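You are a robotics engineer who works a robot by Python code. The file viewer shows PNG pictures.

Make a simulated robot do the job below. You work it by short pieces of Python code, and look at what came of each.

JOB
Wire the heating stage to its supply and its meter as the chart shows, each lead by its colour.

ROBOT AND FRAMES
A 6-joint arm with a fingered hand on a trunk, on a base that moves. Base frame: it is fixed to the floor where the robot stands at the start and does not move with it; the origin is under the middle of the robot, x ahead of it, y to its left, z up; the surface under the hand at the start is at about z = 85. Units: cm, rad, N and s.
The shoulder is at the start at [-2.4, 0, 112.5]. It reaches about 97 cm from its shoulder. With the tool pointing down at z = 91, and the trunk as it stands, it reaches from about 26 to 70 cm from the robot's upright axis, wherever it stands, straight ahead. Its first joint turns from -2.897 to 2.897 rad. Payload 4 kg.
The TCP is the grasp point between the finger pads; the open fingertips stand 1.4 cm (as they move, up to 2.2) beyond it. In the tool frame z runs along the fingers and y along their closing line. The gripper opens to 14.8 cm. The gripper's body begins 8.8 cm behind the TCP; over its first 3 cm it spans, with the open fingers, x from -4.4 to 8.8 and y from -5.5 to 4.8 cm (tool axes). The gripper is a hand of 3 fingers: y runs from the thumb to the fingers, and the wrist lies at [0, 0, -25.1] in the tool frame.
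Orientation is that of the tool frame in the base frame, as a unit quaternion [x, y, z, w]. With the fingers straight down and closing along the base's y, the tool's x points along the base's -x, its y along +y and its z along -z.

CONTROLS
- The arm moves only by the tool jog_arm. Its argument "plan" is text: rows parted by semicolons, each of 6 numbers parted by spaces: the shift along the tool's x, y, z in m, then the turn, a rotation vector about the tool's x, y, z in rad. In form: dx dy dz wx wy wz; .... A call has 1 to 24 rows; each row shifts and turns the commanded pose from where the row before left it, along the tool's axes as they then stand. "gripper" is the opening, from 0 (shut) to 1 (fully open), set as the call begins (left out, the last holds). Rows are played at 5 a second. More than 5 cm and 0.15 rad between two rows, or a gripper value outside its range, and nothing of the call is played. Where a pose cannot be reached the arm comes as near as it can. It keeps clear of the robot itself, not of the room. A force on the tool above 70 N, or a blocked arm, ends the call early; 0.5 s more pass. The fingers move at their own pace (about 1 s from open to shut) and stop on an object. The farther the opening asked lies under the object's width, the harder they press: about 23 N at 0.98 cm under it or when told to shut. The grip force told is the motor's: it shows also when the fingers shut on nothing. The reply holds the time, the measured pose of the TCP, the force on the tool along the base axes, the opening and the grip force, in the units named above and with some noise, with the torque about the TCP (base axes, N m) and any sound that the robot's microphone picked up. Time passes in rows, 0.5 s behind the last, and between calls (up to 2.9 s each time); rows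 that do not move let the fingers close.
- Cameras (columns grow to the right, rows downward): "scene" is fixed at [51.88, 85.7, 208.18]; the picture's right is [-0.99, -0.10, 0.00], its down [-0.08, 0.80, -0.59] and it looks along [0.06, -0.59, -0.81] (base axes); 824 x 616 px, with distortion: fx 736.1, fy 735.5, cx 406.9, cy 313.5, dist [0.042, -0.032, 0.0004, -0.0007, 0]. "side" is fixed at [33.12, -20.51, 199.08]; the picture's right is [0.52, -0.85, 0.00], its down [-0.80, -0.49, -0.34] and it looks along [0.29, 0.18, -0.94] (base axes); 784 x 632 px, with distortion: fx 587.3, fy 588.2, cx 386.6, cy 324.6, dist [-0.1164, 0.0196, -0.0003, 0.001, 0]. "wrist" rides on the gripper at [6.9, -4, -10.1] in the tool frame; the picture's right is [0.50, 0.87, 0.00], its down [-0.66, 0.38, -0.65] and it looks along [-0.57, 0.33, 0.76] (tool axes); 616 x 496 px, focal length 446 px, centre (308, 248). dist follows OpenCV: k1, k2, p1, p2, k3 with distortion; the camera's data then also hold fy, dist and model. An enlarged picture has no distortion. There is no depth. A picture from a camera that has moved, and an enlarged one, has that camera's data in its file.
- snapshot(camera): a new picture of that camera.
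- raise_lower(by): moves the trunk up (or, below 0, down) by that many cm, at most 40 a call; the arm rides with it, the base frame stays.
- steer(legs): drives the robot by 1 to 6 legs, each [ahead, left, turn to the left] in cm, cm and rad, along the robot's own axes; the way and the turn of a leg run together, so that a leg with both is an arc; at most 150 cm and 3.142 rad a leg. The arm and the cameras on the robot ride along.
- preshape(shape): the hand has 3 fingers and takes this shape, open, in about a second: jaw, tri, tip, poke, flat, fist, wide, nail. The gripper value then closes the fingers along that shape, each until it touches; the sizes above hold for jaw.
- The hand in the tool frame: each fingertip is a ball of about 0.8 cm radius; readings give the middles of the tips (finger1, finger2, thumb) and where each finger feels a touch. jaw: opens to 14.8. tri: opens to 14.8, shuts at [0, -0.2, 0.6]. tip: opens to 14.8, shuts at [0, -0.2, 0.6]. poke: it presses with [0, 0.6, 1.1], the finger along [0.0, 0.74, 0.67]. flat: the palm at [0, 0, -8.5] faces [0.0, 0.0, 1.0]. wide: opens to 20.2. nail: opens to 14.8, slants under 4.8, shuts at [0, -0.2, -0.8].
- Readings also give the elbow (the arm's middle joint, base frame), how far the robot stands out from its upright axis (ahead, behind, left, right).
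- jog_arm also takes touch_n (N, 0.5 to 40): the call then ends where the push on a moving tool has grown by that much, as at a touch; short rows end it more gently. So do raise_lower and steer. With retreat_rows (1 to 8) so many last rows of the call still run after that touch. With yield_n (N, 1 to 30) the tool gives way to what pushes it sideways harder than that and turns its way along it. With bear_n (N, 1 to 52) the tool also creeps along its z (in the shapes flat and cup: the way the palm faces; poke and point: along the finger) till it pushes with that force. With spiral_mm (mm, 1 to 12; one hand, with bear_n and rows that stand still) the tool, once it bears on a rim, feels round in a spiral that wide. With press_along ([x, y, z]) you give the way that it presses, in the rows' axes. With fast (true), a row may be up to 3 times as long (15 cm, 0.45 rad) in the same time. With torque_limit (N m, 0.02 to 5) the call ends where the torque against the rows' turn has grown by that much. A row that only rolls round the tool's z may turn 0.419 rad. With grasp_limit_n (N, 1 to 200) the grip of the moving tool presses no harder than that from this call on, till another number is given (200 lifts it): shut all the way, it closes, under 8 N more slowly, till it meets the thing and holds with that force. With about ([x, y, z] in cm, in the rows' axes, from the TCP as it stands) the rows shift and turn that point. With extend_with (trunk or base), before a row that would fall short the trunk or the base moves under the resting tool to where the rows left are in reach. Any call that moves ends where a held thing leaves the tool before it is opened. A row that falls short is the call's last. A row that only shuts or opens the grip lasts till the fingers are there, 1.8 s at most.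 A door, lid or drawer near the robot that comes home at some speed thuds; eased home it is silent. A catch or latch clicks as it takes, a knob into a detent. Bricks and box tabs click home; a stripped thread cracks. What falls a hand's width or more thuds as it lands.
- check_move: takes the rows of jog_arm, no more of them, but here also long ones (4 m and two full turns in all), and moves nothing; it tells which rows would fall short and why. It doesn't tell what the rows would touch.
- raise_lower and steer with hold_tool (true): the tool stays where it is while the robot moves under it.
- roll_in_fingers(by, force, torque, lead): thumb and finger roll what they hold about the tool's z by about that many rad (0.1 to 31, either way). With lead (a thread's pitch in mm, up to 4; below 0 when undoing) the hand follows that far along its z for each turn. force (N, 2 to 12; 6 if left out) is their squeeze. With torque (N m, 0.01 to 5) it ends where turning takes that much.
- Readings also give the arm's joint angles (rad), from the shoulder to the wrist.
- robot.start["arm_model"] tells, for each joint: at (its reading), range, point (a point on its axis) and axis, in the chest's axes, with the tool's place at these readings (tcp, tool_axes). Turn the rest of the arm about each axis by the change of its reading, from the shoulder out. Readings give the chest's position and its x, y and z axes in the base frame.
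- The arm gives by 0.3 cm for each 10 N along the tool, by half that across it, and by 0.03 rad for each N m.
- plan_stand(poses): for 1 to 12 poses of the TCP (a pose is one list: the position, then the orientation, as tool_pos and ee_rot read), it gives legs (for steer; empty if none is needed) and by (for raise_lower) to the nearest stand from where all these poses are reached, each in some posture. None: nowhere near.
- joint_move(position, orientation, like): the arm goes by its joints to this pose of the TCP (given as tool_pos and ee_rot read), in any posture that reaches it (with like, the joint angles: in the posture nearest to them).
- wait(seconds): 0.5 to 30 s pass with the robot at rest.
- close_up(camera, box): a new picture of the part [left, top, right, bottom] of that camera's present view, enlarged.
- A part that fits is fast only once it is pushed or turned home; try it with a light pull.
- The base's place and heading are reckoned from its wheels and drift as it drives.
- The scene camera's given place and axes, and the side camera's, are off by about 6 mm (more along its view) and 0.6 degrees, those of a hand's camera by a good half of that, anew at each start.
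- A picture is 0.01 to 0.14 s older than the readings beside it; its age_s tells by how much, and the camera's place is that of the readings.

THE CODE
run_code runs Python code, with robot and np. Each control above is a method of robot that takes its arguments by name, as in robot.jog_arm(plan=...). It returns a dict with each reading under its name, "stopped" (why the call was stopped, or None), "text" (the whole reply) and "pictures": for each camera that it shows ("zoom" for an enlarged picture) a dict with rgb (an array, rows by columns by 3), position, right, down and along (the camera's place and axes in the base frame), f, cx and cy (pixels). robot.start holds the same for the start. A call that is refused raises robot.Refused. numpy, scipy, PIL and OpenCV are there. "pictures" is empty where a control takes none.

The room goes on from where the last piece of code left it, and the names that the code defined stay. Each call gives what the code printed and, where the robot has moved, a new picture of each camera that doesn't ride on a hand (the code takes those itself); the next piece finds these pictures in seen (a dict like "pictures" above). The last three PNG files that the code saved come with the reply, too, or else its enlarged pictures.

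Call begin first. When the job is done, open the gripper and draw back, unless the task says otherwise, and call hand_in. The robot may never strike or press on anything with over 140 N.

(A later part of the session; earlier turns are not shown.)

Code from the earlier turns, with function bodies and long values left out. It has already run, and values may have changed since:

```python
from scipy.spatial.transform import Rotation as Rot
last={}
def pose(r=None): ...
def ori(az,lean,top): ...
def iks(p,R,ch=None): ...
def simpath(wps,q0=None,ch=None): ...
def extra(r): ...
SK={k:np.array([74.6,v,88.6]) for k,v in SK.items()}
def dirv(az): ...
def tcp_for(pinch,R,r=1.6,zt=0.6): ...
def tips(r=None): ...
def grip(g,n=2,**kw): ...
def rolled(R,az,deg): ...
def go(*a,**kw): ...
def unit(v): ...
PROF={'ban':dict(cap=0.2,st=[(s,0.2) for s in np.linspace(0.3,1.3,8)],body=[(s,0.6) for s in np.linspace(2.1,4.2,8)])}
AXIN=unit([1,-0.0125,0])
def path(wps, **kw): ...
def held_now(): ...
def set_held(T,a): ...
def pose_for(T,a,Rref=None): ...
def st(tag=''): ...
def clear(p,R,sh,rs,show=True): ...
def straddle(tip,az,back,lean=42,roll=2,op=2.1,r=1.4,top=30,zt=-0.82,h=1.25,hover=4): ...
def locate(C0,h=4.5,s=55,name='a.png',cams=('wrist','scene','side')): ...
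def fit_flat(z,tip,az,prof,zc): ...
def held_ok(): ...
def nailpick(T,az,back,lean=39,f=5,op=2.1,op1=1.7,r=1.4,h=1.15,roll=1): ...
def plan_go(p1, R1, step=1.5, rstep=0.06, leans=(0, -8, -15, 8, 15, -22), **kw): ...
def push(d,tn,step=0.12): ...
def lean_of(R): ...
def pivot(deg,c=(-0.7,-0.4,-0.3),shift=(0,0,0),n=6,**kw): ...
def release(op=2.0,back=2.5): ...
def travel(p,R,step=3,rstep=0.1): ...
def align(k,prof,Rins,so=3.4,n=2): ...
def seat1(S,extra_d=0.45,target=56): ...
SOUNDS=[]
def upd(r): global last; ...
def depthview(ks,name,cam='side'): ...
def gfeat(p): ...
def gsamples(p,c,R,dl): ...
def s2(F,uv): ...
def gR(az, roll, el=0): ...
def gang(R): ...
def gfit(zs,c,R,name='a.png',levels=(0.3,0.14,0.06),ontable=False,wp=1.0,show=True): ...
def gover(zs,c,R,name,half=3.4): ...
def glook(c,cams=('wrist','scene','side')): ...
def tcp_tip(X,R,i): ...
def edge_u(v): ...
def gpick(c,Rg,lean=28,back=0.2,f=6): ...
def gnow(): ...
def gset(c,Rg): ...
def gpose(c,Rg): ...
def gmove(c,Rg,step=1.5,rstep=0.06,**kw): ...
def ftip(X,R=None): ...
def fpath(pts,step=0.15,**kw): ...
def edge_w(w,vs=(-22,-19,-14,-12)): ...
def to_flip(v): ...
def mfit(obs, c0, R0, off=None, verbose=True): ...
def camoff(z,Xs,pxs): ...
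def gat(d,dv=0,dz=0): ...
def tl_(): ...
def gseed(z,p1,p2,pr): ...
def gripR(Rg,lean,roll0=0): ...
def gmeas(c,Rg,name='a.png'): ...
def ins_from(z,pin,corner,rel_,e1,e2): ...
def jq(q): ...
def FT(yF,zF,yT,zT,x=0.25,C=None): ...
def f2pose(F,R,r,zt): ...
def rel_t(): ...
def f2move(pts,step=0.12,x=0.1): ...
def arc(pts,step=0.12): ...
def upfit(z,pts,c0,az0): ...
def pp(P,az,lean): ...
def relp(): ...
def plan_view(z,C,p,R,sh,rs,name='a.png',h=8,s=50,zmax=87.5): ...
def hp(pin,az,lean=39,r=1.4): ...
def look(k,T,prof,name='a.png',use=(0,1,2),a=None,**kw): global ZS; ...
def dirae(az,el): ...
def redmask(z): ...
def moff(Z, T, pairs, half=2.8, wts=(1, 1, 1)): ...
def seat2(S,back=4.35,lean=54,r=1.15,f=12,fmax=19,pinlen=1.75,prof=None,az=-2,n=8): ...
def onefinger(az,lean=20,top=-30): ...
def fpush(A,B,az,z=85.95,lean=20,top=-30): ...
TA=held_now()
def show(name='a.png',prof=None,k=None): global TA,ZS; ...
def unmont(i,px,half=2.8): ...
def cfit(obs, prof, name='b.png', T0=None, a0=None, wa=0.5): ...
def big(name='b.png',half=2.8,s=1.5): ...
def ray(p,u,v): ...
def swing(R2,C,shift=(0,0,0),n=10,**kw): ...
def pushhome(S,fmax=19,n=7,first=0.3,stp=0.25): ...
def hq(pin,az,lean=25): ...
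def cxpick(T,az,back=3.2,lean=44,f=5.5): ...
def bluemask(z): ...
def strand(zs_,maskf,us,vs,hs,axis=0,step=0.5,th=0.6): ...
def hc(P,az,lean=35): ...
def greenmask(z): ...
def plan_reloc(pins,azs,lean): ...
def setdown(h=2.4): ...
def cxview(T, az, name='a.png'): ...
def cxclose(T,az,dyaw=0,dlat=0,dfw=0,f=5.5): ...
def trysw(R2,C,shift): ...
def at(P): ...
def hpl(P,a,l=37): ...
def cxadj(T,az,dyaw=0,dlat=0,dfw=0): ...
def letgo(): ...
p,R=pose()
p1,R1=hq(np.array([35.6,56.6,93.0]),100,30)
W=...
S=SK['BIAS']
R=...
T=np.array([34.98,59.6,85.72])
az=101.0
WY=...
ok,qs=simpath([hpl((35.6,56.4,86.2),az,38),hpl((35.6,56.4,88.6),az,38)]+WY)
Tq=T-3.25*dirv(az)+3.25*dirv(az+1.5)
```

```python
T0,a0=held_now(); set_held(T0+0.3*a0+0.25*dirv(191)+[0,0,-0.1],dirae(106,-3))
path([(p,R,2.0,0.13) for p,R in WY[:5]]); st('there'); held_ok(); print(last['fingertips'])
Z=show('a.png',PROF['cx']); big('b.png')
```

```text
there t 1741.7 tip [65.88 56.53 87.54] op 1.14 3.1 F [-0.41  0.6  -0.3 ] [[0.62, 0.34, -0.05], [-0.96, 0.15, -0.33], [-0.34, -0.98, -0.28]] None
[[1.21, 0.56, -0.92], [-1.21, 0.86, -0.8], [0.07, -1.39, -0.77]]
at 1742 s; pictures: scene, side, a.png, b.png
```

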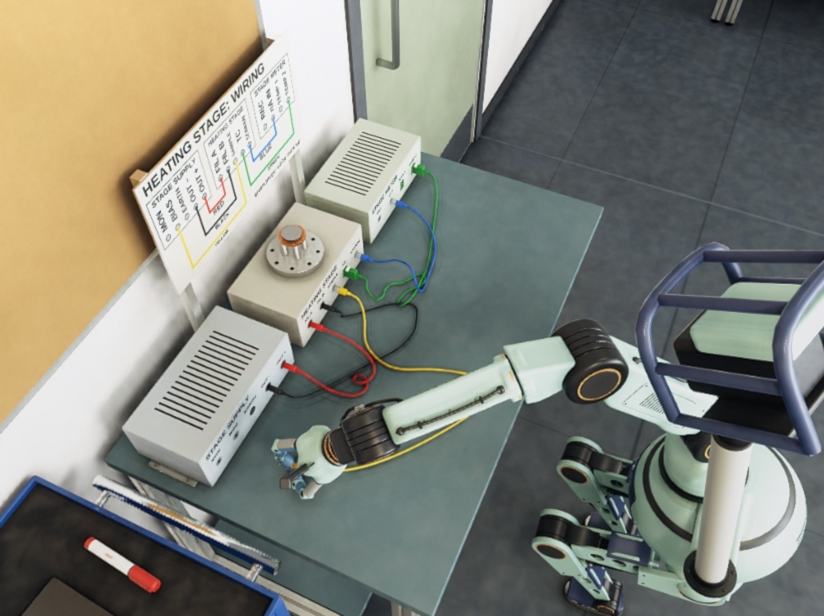

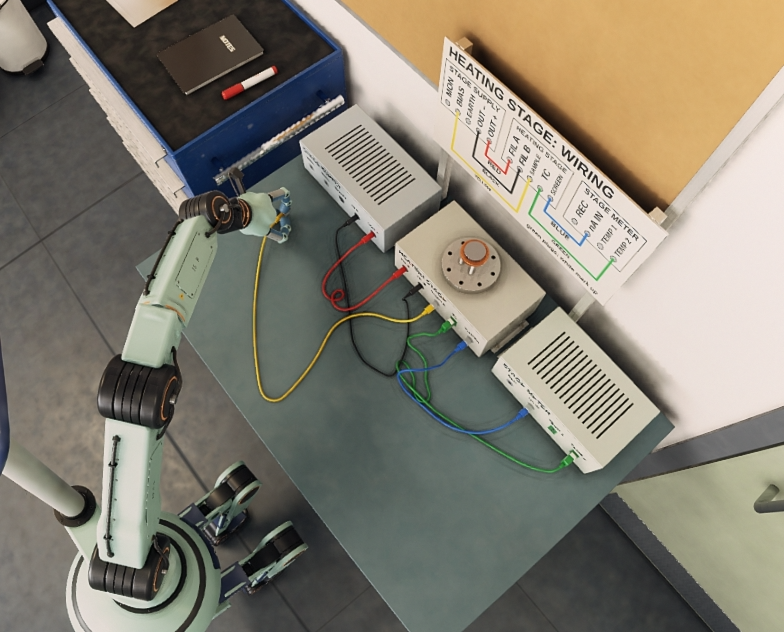

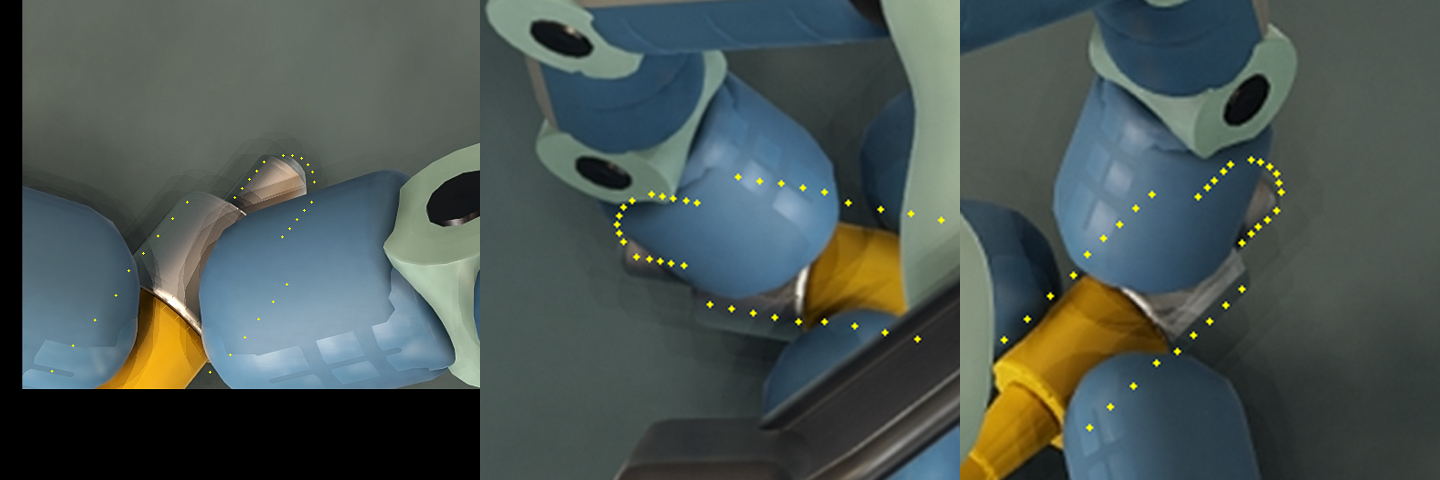

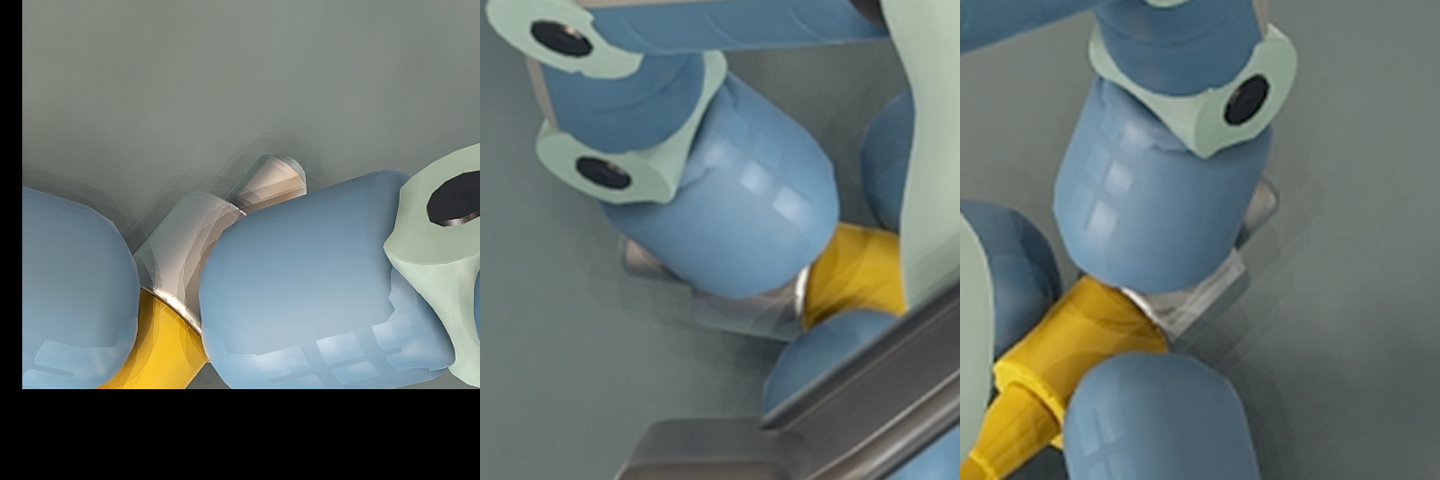

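```python
obs=[(0,(240,184),('sil',0.35)),(0,(260,161),('sil',0.35)),(0,(150,236),('sil',0.725)),(0,(175,205),('sil',0.725)),(0,(289,171),('pt',0.05)),(0,(195,376),('sil',0.685)),
(1,(640,276),('sil',0.35)),(1,(665,279),('sil',0.35)),(1,(626,250),('pt',0.05)),(1,(720,330),('sil',0.725)),(1,(780,339),('sil',0.725)),(1,(850,224),('sil',0.685)),(1,(890,232),('sil',0.685)),
(2,(1255,238),('sil',0.35)),(2,(1274,216),('sil',0.35)),(2,(1235,302),('sil',0.725)),(2,(1195,337),('sil',0.725)),(2,(1015,342),('sil',0.685)),(2,(1065,292),('sil',0.685)),(2,(1029,402),('pt',3.9))]
T,a=cfit(obs,PROF['cx'],'c.png'); print(TA)
set_held(T,a); S=SK['BIAS']
for roll in [0,-6]:
  for el in [3,6,9]:
    aa=unit(AXIN+[0,0,np.tan(np.radians(el))]); p,R=pose_for(S+0.5*AXIN,aa,rolled(ori(0,45,30),0,roll))
    ok,qs=simpath([(p-5*AXIN,R),(p,R)]); print(roll,el,round(lean_of(R),1),ok,qs[-1],end=' '); clear(p,R,'nail',1.15)
```

```text
cfit tip [65.81 56.59 87.4 ] az 10.8 el -1.8 res [-0.1  -0.1  -0.11 -0.09 -0.07  0.   -0.04  0.08  0.08  0.05  0.16  0.06  0.04  0.1   0.06 -0.08 -0.08  0.04  0.01  0.01 -0.02 -0.06 -0.05  0.05
 -0.04 -0.01]
(array([65.88, 56.53, 87.54]), array([ 0.98,  0.19, -0.06]))
0 3 42.6 False [-0.66  0.86  0.    0.49 -0.66  1.05  1.88] clear box -0.43 f10 table 3.08 f20
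0 6 45.6 True [-0.66  0.89  0.    0.44 -0.72  1.03  1.9 ] clear box -0.25 f10 table 2.82 f20
0 9 48.6 True [-0.67  0.82  0.    0.61 -0.82  0.92  2.03] clear box -0.07 f10 table 2.56 f20
-6 3 43.3 False [-0.69  0.87  0.    0.49 -0.75  1.12  1.87] clear box -0.43 f10 table 2.78 th0
-6 6 46.2 False [-0.69  0.88  0.    0.5  -0.8   1.07  1.91] clear box -0.25 f10 table 2.55 th0
-6 9 49.2 True [-0.69  0.94  0.    0.4  -0.84  1.07  1.92] clear box -0.07 f10 table 2.32 th0
at 1742 s; pictures: c.png
```

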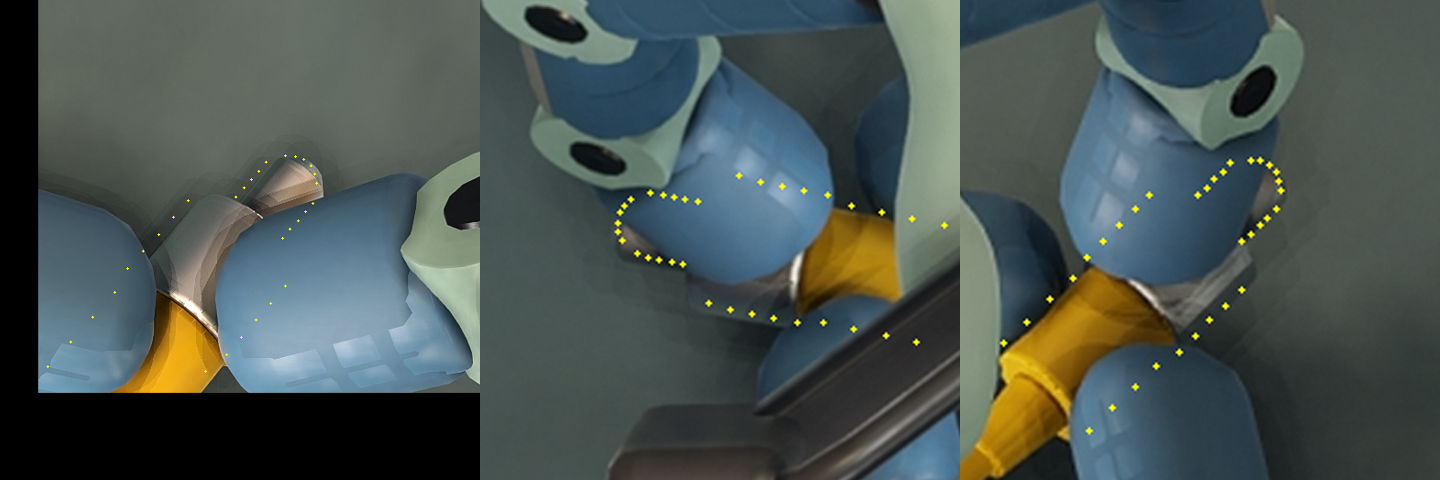

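```python
Rref=rolled(ori(0,45,30),0,3)
aa=unit(AXIN+[0,0,np.tan(np.radians(8))])
p3,R3=pose_for(S-2.2*AXIN,aa,Rref); p1=p3+[-3,0.3,0.2]
print('lean',lean_of(R3)); clear(p3,R3,'nail',1.15)
ok,qs=simpath([(p1,R3),(p3,R3),(p3+2.8*AXIN,R3)]); print(ok,qs[-1],np.abs(np.diff(qs,axis=0)).max()); assert ok
path([(p1,R3,1.2,0.07),(p3,R3,1.0,1)]); st('standoff')
Z=show('a.png',PROF['cx'],'BIAS'); big('b.png')
```

```text
lean 47.5757130292616
clear box 2.57 f10 table 2.50 f20
True [-0.65  0.8   0.    0.64 -0.76  0.89  2.02] 0.12607245562458835
standoff t 1743.7 tip [73.06 55.61 88.89] op 1.14 3.3 F [ 0.35 -0.41 -0.5 ] [[0.6, 0.37, -0.07], [-1.09, 0.08, -0.28], [-0.36, -0.86, -0.35]] None
wrist shift [ 0.05  0.12 -0.03] 0.86
scene shift [ 0.02  0.03 -0.  ] 0.87
side shift [0.01 0.05 0.03] 0.84
at 1744 s; pictures: scene, side, a.png, b.png
```

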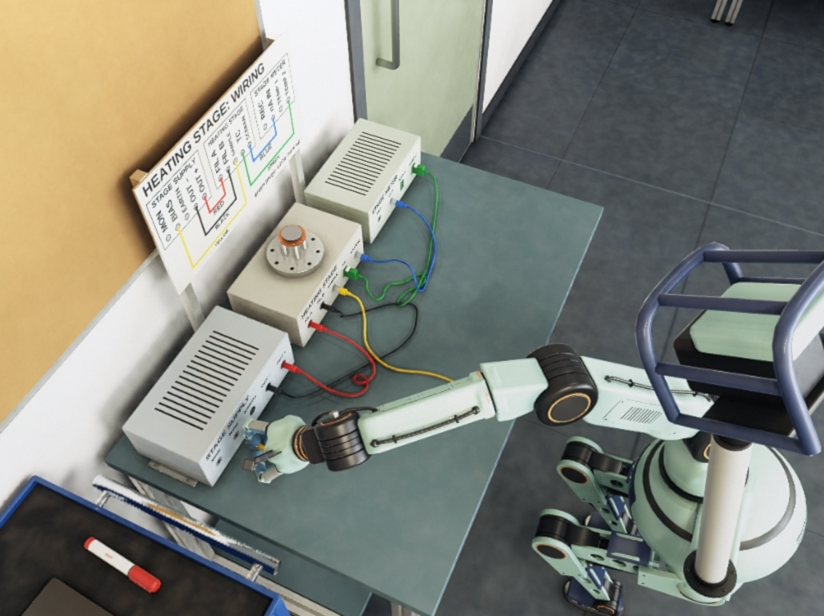

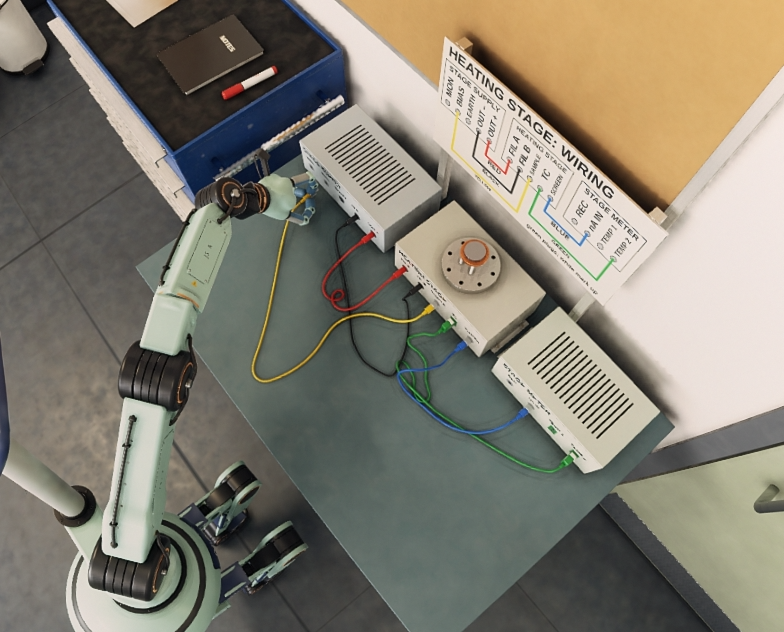

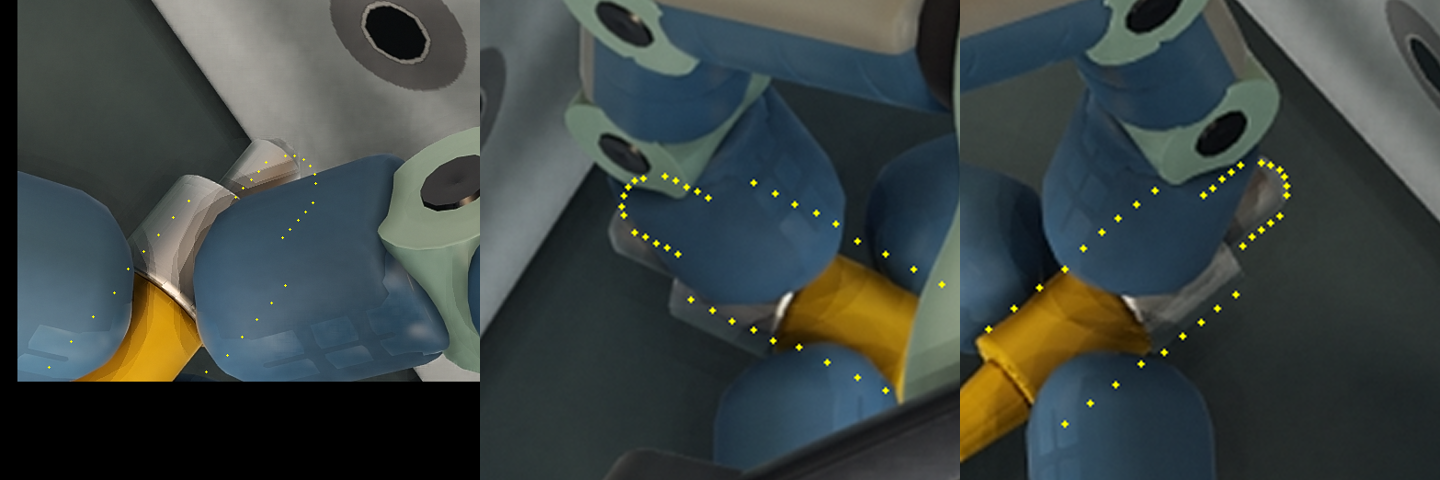

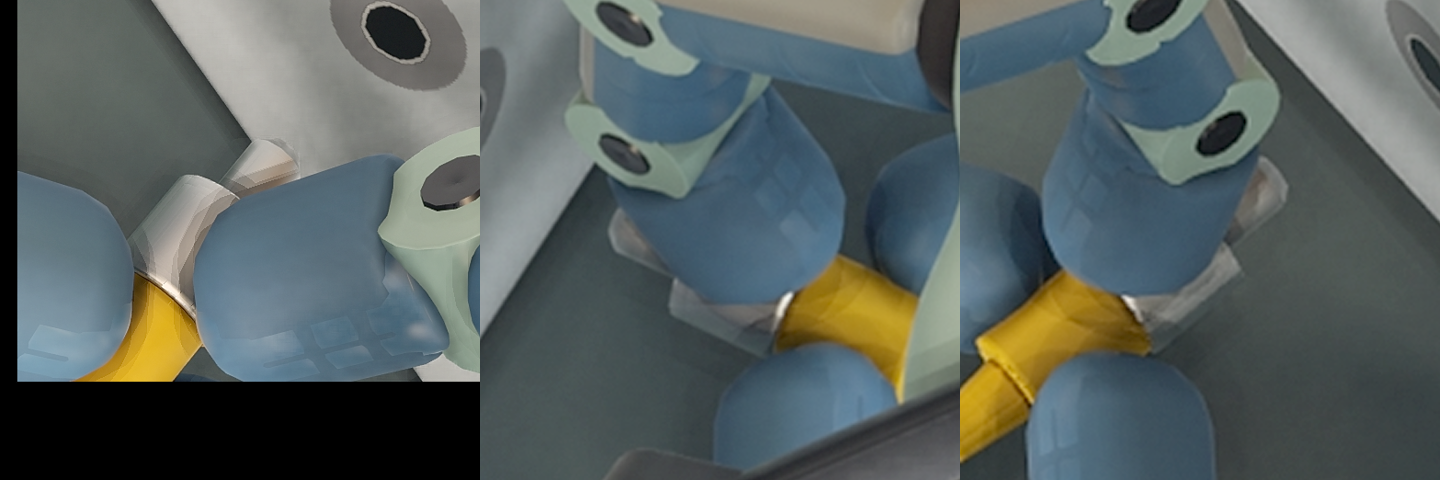

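```python
obs=[(0,(228,173),('sil',0.35)),(0,(248,146),('sil',0.35)),(0,(145,222),('sil',0.725)),(0,(172,187),('sil',0.725)),(0,(280,153),('pt',0.05)),(0,(188,363),('sil',0.685)),
(1,(630,258),('sil',0.35)),(1,(660,272),('sil',0.35)),(1,(619,224),('pt',0.05)),(1,(695,328),('sil',0.725)),(1,(750,352),('sil',0.725)),(1,(860,263),('sil',0.685)),(1,(905,286),('sil',0.685)),
(2,(1250,234),('sil',0.35)),(2,(1278,210),('sil',0.35)),(2,(1273,177),('pt',0.05)),(2,(1225,291),('sil',0.725)),(2,(1175,336),('sil',0.725)),(2,(1000,324),('sil',0.685)),(2,(1050,280),('sil',0.685)),(2,(1008,376),('pt',3.9))]
T,a=cfit(obs,PROF['cx'],'c.png'); print(TA)
set_held(T,a)
el=max(6.0,np.degrees(np.arcsin(a[2]))+0.5)
aa=unit(AXIN+[0,0,np.tan(np.radians(el))]); p,R=pose_for(S-0.45*AXIN,aa); print(el,lean_of(R)); clear(p+0.9*AXIN,R,'nail',1.15)
ok,qs=simpath([(p,R),(p+1.1*AXIN,R)]); print(ok,qs[-1]); assert ok
path([(p,R,0.7,0.05)]); st('near')
Z=show('a.png',PROF['cx'],'BIAS'); big('b.png')
```

```text
cfit tip [73.11 55.82 88.66] az 0.3 el 6.5 res [-0.04 -0.01 -0.05 -0.03  0.    0.02 -0.01 -0.01  0.    0.    0.06  0.01  0.02  0.01 -0.01 -0.02 -0.03  0.   -0.01 -0.03  0.02  0.   -0.06 -0.01
 -0.09 -0.06  0.09 -0.04  0.  ]
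(array([73.06, 55.61, 88.89]), array([ 0.99, -0.01,  0.14]))
7.0056323864598244 48.02925373178127
clear box 0.00 f10 table 2.68 f20
True [-0.66  0.8   0.    0.64 -0.78  0.89  2.05]
near t 1744.6 tip [74.77 55.7  88.78] op 1.14 2.8 F [-0.19 -0.06 -1.  ] [[0.62, 0.28, -0.09], [-0.97, 0.18, -0.34], [-0.43, -0.85, -0.25]] None
at 1745 s; pictures: scene, side, c.png, a.png, b.png
```

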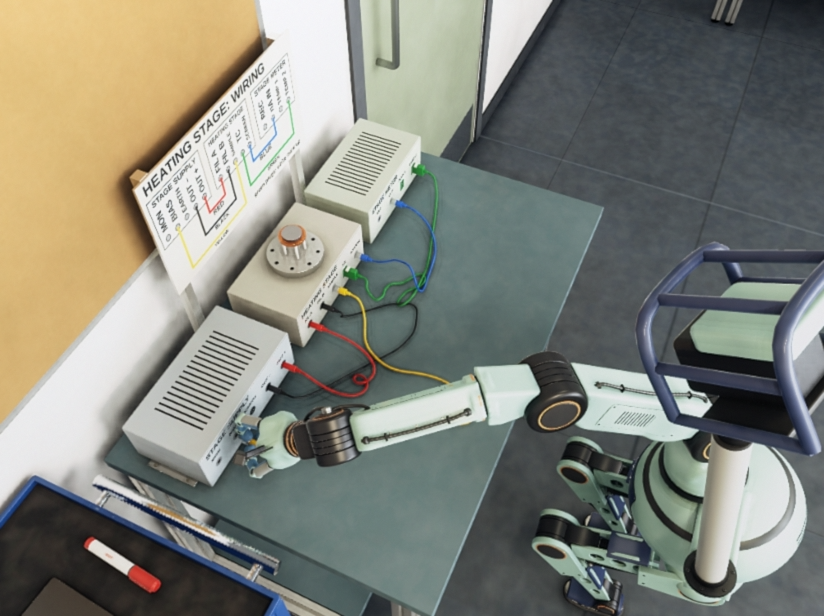

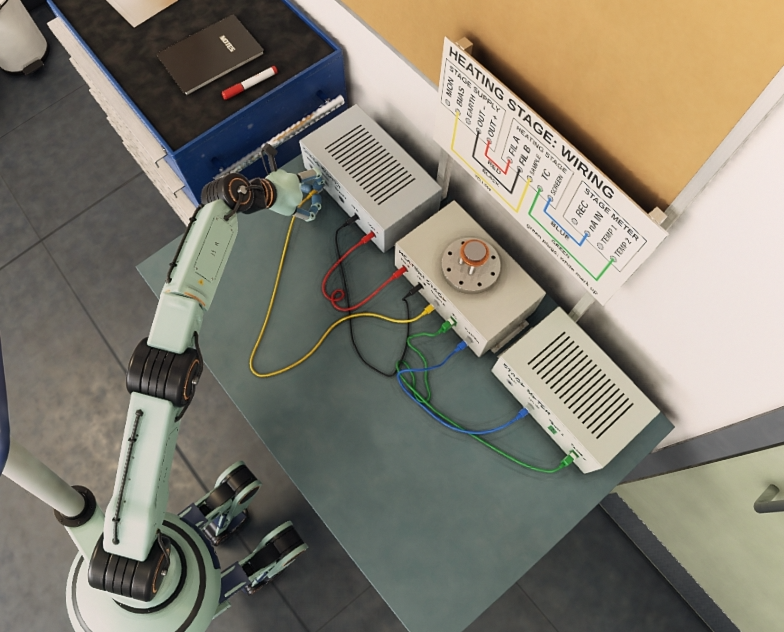

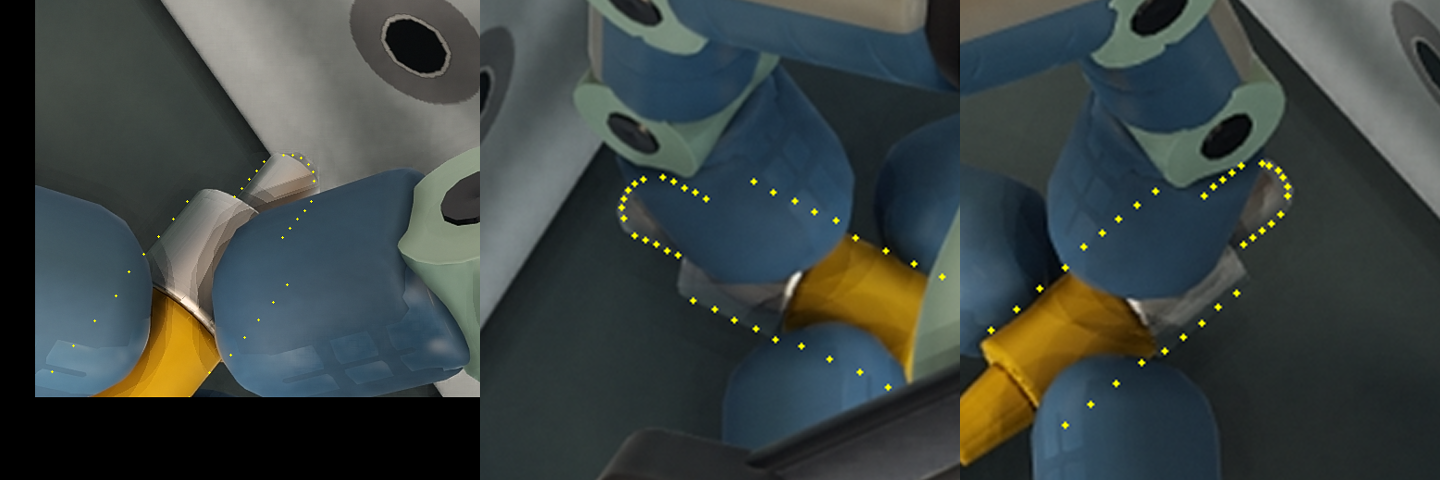

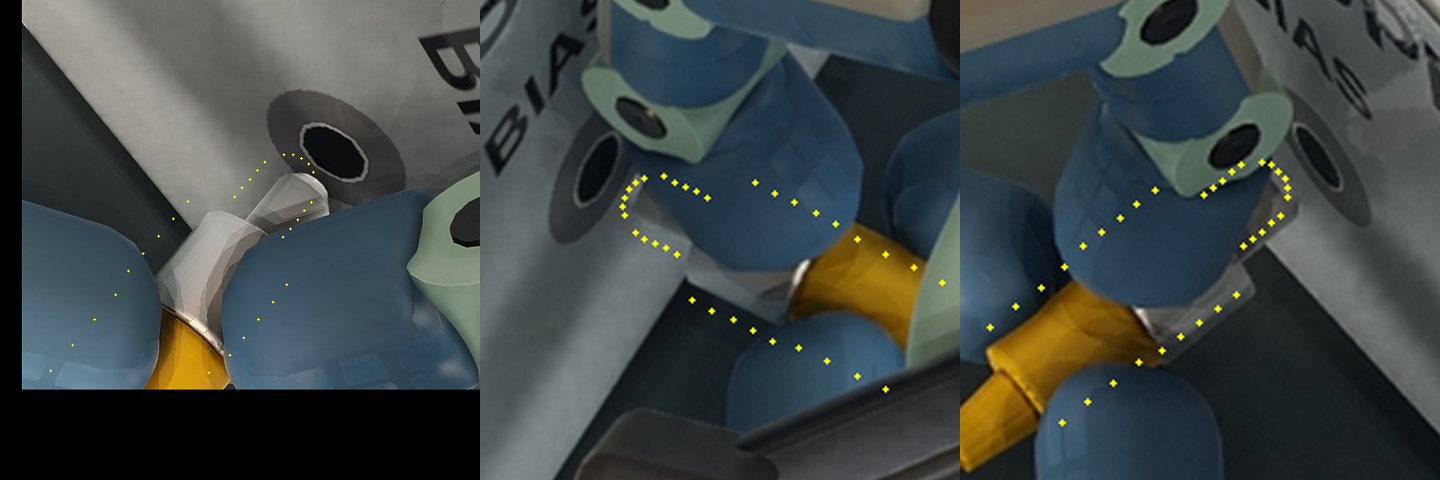

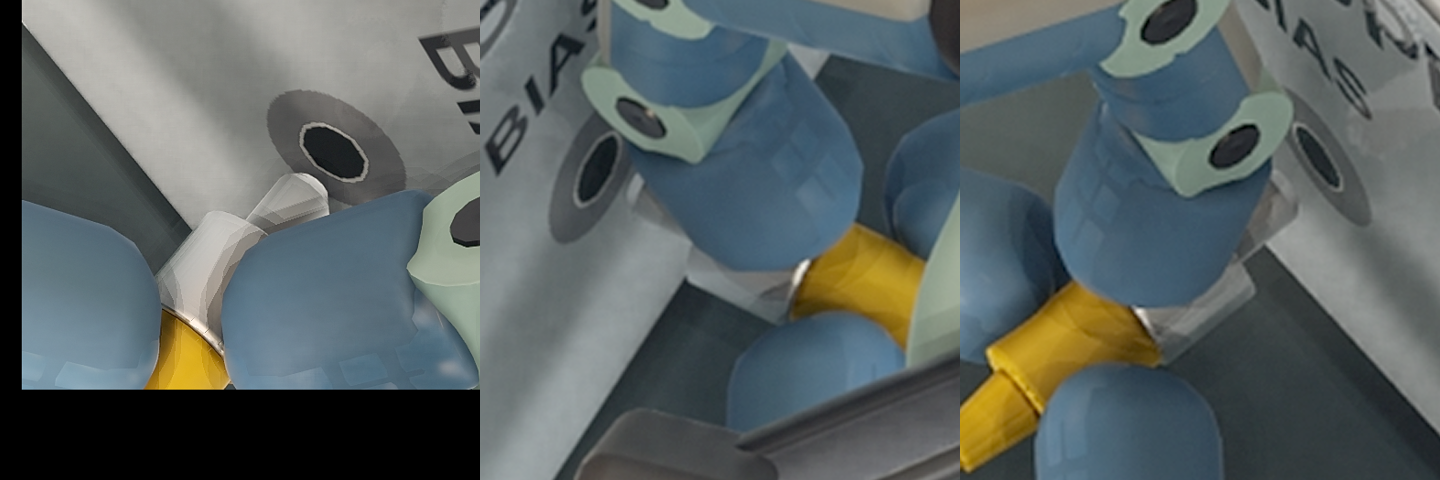

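```python
e=moff(Z,held_now()[0],[((308,188),(334,152)),((637,187),(598,170)),((1284,187),(1317,157))])
lat=e-AXIN*(e@AXIN); print(lat, e@AXIN)
assert np.linalg.norm(lat)<0.4
p,R=pose(); d0=-(e@AXIN)
p_in=p-lat+(d0+0.55)*AXIN
r=path([(p-lat+0.25*AXIN,R,0.25,1),(p_in,R,0.16,1)],touch_n=3); st('in'); print(pose()[0]-p, extra(r))
Z=show('a.png',PROF['cx']); big('b.png')
```

```text
offset [-0.5  -0.03 -0.07] res px [ 1. -2.  2.  0.  0.  0.]
[-0.   -0.04 -0.07] -0.5014626182564852
in t 1746.9 tip [75.75 55.65 88.81] op 1.15 5.1 F [-1.2   0.13 -0.5 ] [[0.12, 0.13, -0.48], [-1.0, 0.22, -0.28], [-0.48, -0.92, -0.32]] stopped in row 8: the force on the tool changed by as much as was asked; the commanded pose now lies on the row's line, as far along as the tool got
[ 0.97 -0.04  0.03] ['touch: [[0.12, 0.13, -0.48], [-1.0, 0.22, -0.28], [-0.48, -0.92, -0.32]]', "stopped in row 8: the force on the tool changed by as much as was asked; the commanded pose now lies on the row's line, as far along as the tool got"]
at 1747 s; pictures: scene, side, a.png, b.png
```

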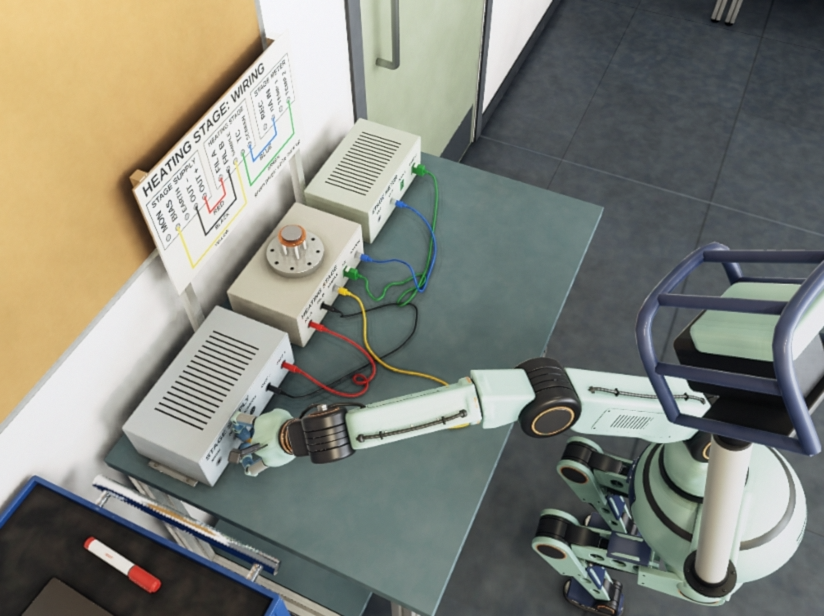

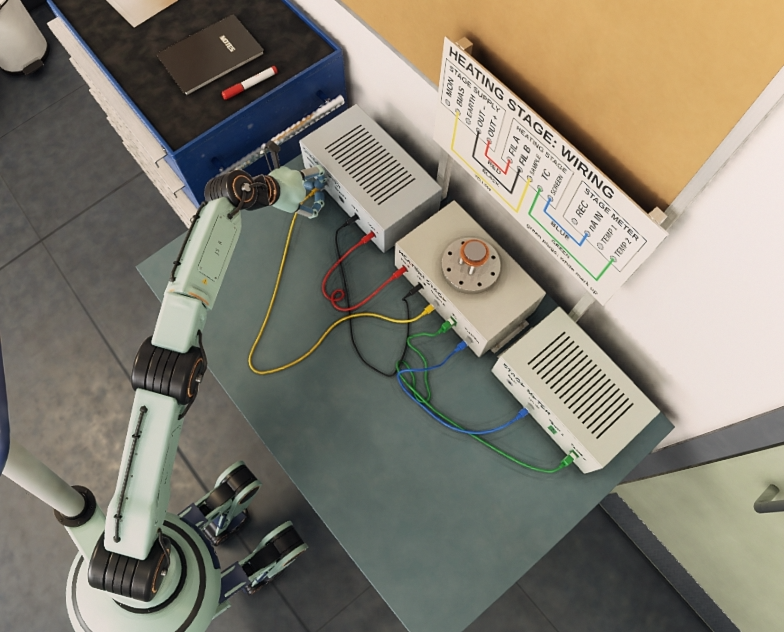

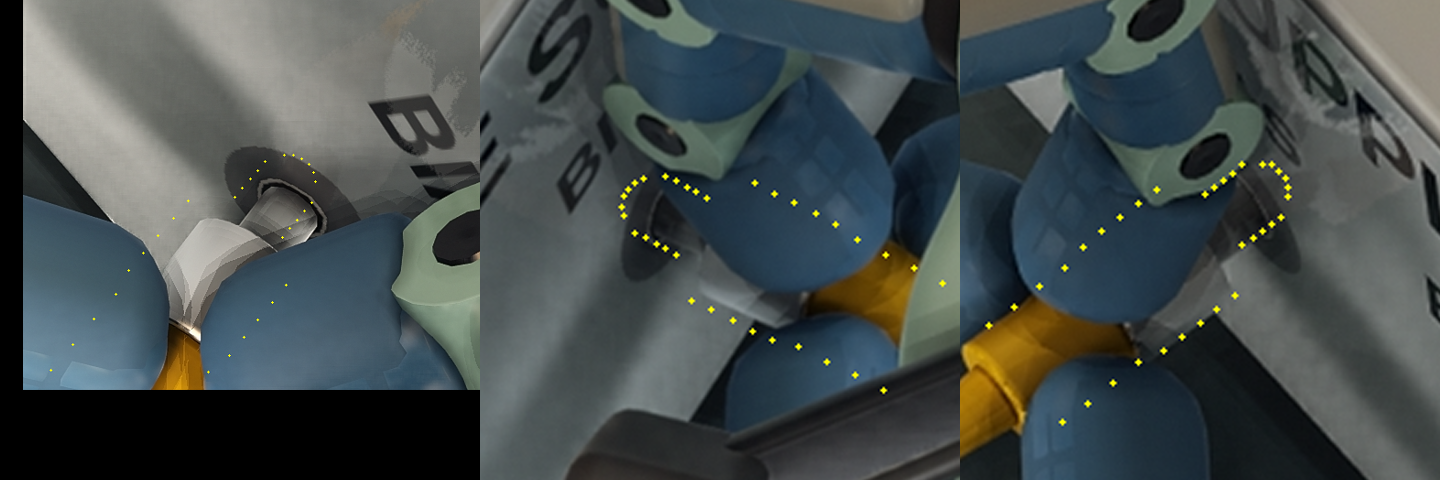

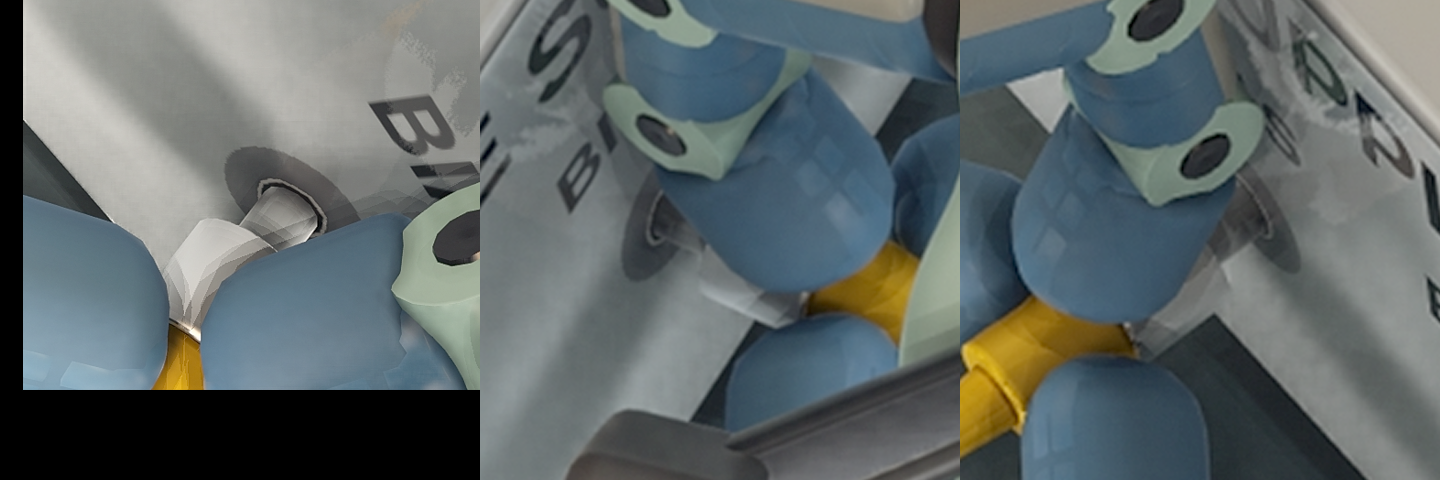

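```python
p,R=pose(); tt=np.array(last['touch']); C=p+R@tt[1:].mean(0); print('C',C-S, 'tips',tips()-S,lean_of(R))
R2=Rot.from_rotvec([0,-np.radians(59.5-lean_of(R)),0]).as_matrix()@R
m=tips()[1:].mean(0); m2=C+R2@R.T@(m-C); dz=float(np.clip(0.5-(m2-S)[2],0.0,0.35)); print('dz',dz,m2-S)
r=swing(R2,C,shift=0.3*AXIN+[0,0,dz],n=8,touch_n=9); st('swung'); print(extra(r))
p,R=pose(); r=path([(p+0.45*AXIN,R,0.12,1),(p+0.45*AXIN,R,1,1)],touch_n=8); st('pushed'); print(pose()[0]-p,tips()-S,last['joint angles'])
Z=show('a.png',PROF['cx']); big('b.png'); depthview(['BIAS','SAMPLE'],'c.png')
```

```text
C [-2.81 -0.16 -0.26] tips [[-2.4  -0.23  1.46]
 [-3.14 -1.45  0.13]
 [-2.94  1.13  0.28]] 48.05480618644293
dz 0.35 [-3.13 -0.16  0.15]
swing True [-0.67  0.7   0.    0.95 -1.21  0.7   2.49] 0.06804243465655557
swung t 1748.9 tip [75.81 55.78 89.88] op 1.15 3.2 F [-1.52  1.39 -0.4 ] [None, [-0.96, 0.16, -0.41], [-0.35, -0.88, -0.43]] None
['touch: [-, [-0.96, 0.16, -0.41], [-0.35, -0.88, -0.43]]']
pushed t 1750.1 tip [76.16 55.75 89.79] op 1.13 5.3 F [-6.01 -0.01 -0.3 ] [None, [-0.92, 0.2, -0.35], [-0.45, -0.92, -0.23]] None
[ 0.34 -0.04 -0.08] [[-2.14 -0.19  1.92]
 [-2.82 -1.36  0.43]
 [-2.53  1.2   0.57]] [-0.674, 0.71, 0.0, 0.922, -1.197, 0.703, 2.466]
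at 1750 s; pictures: scene, side, a.png, b.png, c.png
```

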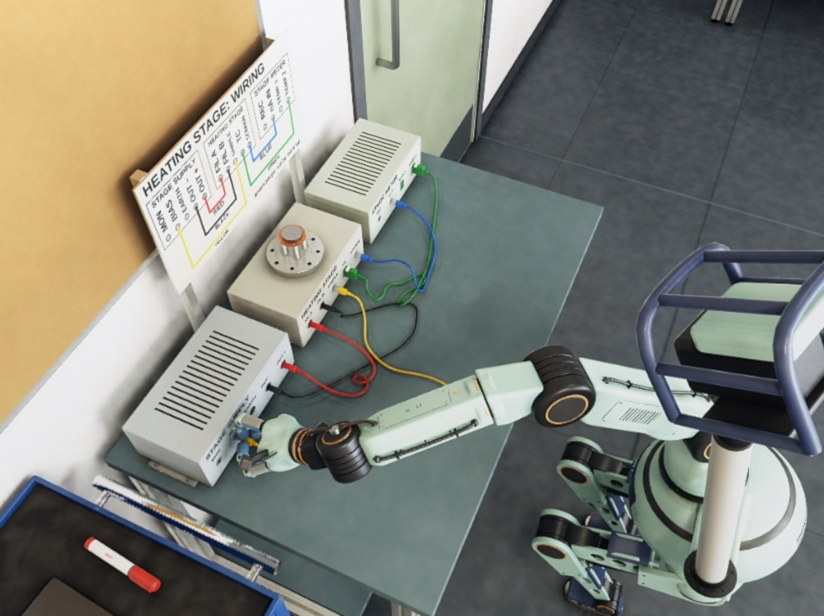

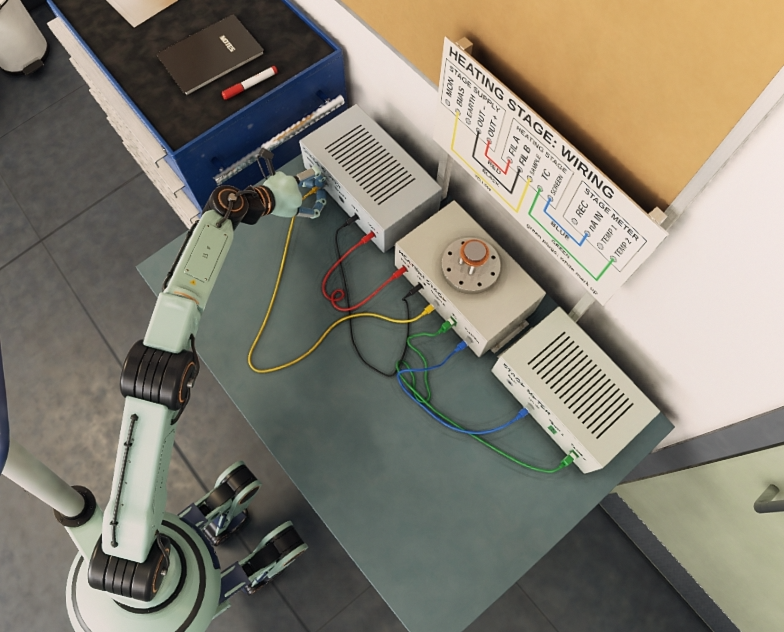

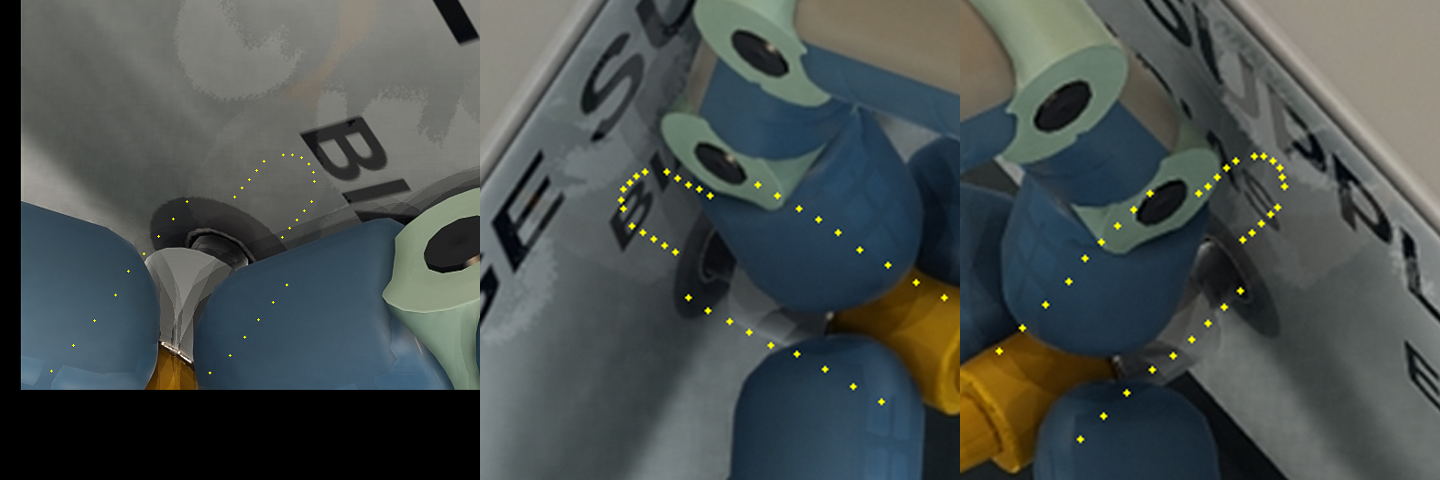

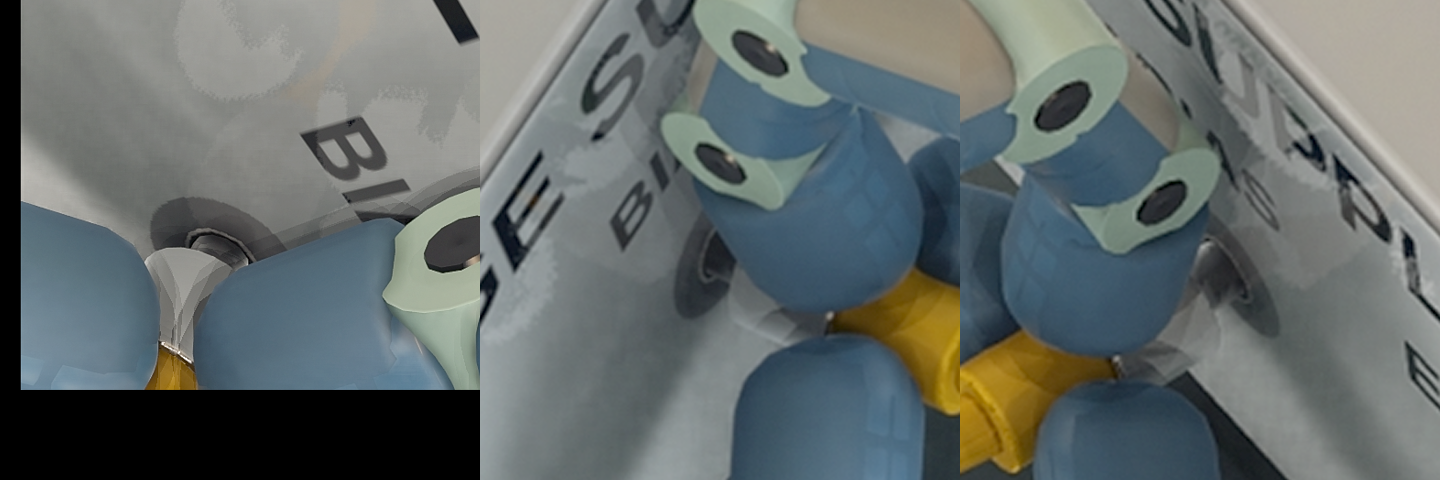

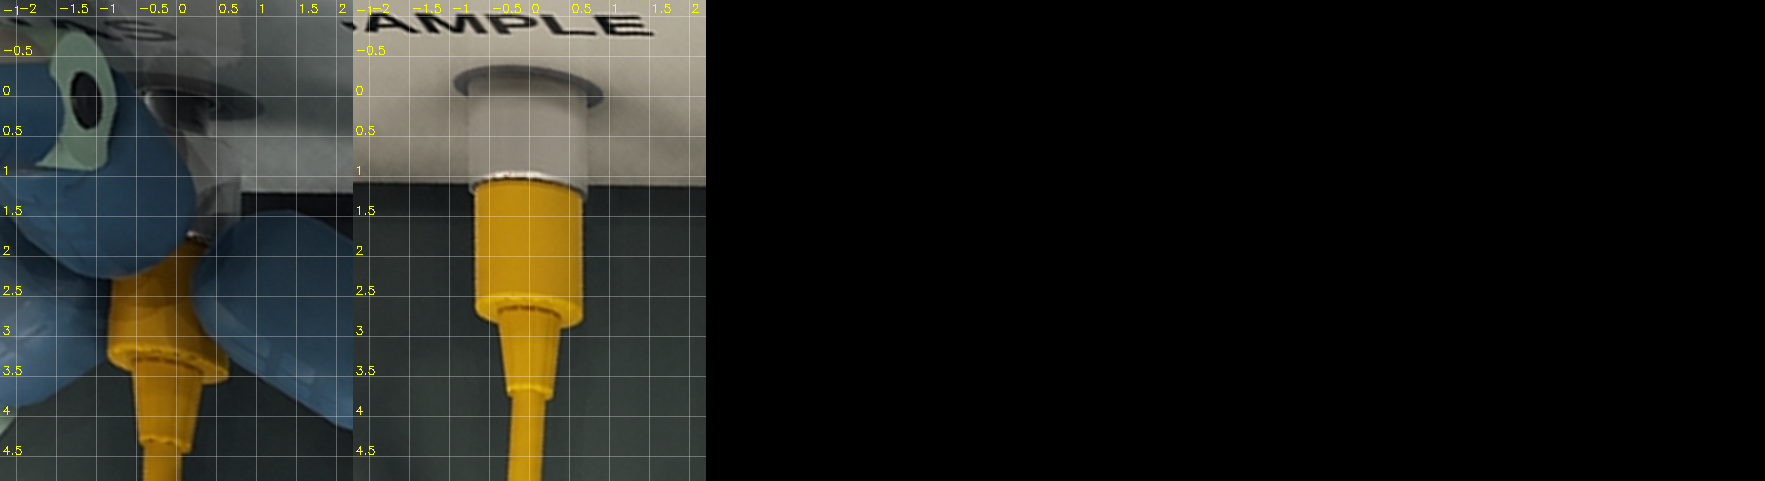

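```python
p,R=pose(); tt=np.array(last['touch'][1:]); C=p+R@tt.mean(0)
R2=Rot.from_rotvec([0,-np.radians(3.0),0]).as_matrix()@R
n0=len(SOUNDS)
r=swing(R2,C,shift=0.3*AXIN+[0,0,-0.1],n=5,touch_n=9); st('swung'); print(extra(r))
pushhome(S,fmax=17,n=4 if len(SOUNDS)==n0 else 1,first=0.22,stp=0.2); print(last['touch'],SOUNDS[-2:])
depthview(['BIAS','SAMPLE'],'c.png')
```

```text
swing True [-0.67  0.7   0.    0.98 -1.33  0.67  2.6 ] 0.030078996184651707
swung t 1751.5 tip [76.31 55.86 90.  ] op 1.17 5.3 F [-8.13  0.97 -1.1 ] [None, [-1.0, 0.25, -0.32], [-0.32, -0.92, -0.34]] None
['touch: [-, [-1.0, 0.25, -0.32], [-0.32, -0.92, -0.34]]']
[ 0.12  0.05 -0.09] [-12.13   0.42  -1.38] 1.22 []
   >>> 1754.0 heard: snap
[ 0.42 -0.04 -0.08] [-9.29  0.68 -0.27] 1.23 ['heard: snap']
[ 0.45 -0.01  0.01] [-11.84  -1.05  -0.18] 1.23 []
[[-1.59 -0.06  1.77]
 [-2.1  -1.27  0.38]
 [-2.12  1.32  0.62]]
[[2.96, 1.63, -0.67], [-0.98, 0.2, -0.29], [-0.25, -0.83, -0.35]] [(1707.7, 'heard: snap'), (1754.0, 'heard: snap')]
at 1755 s; pictures: scene, side, c.png
```

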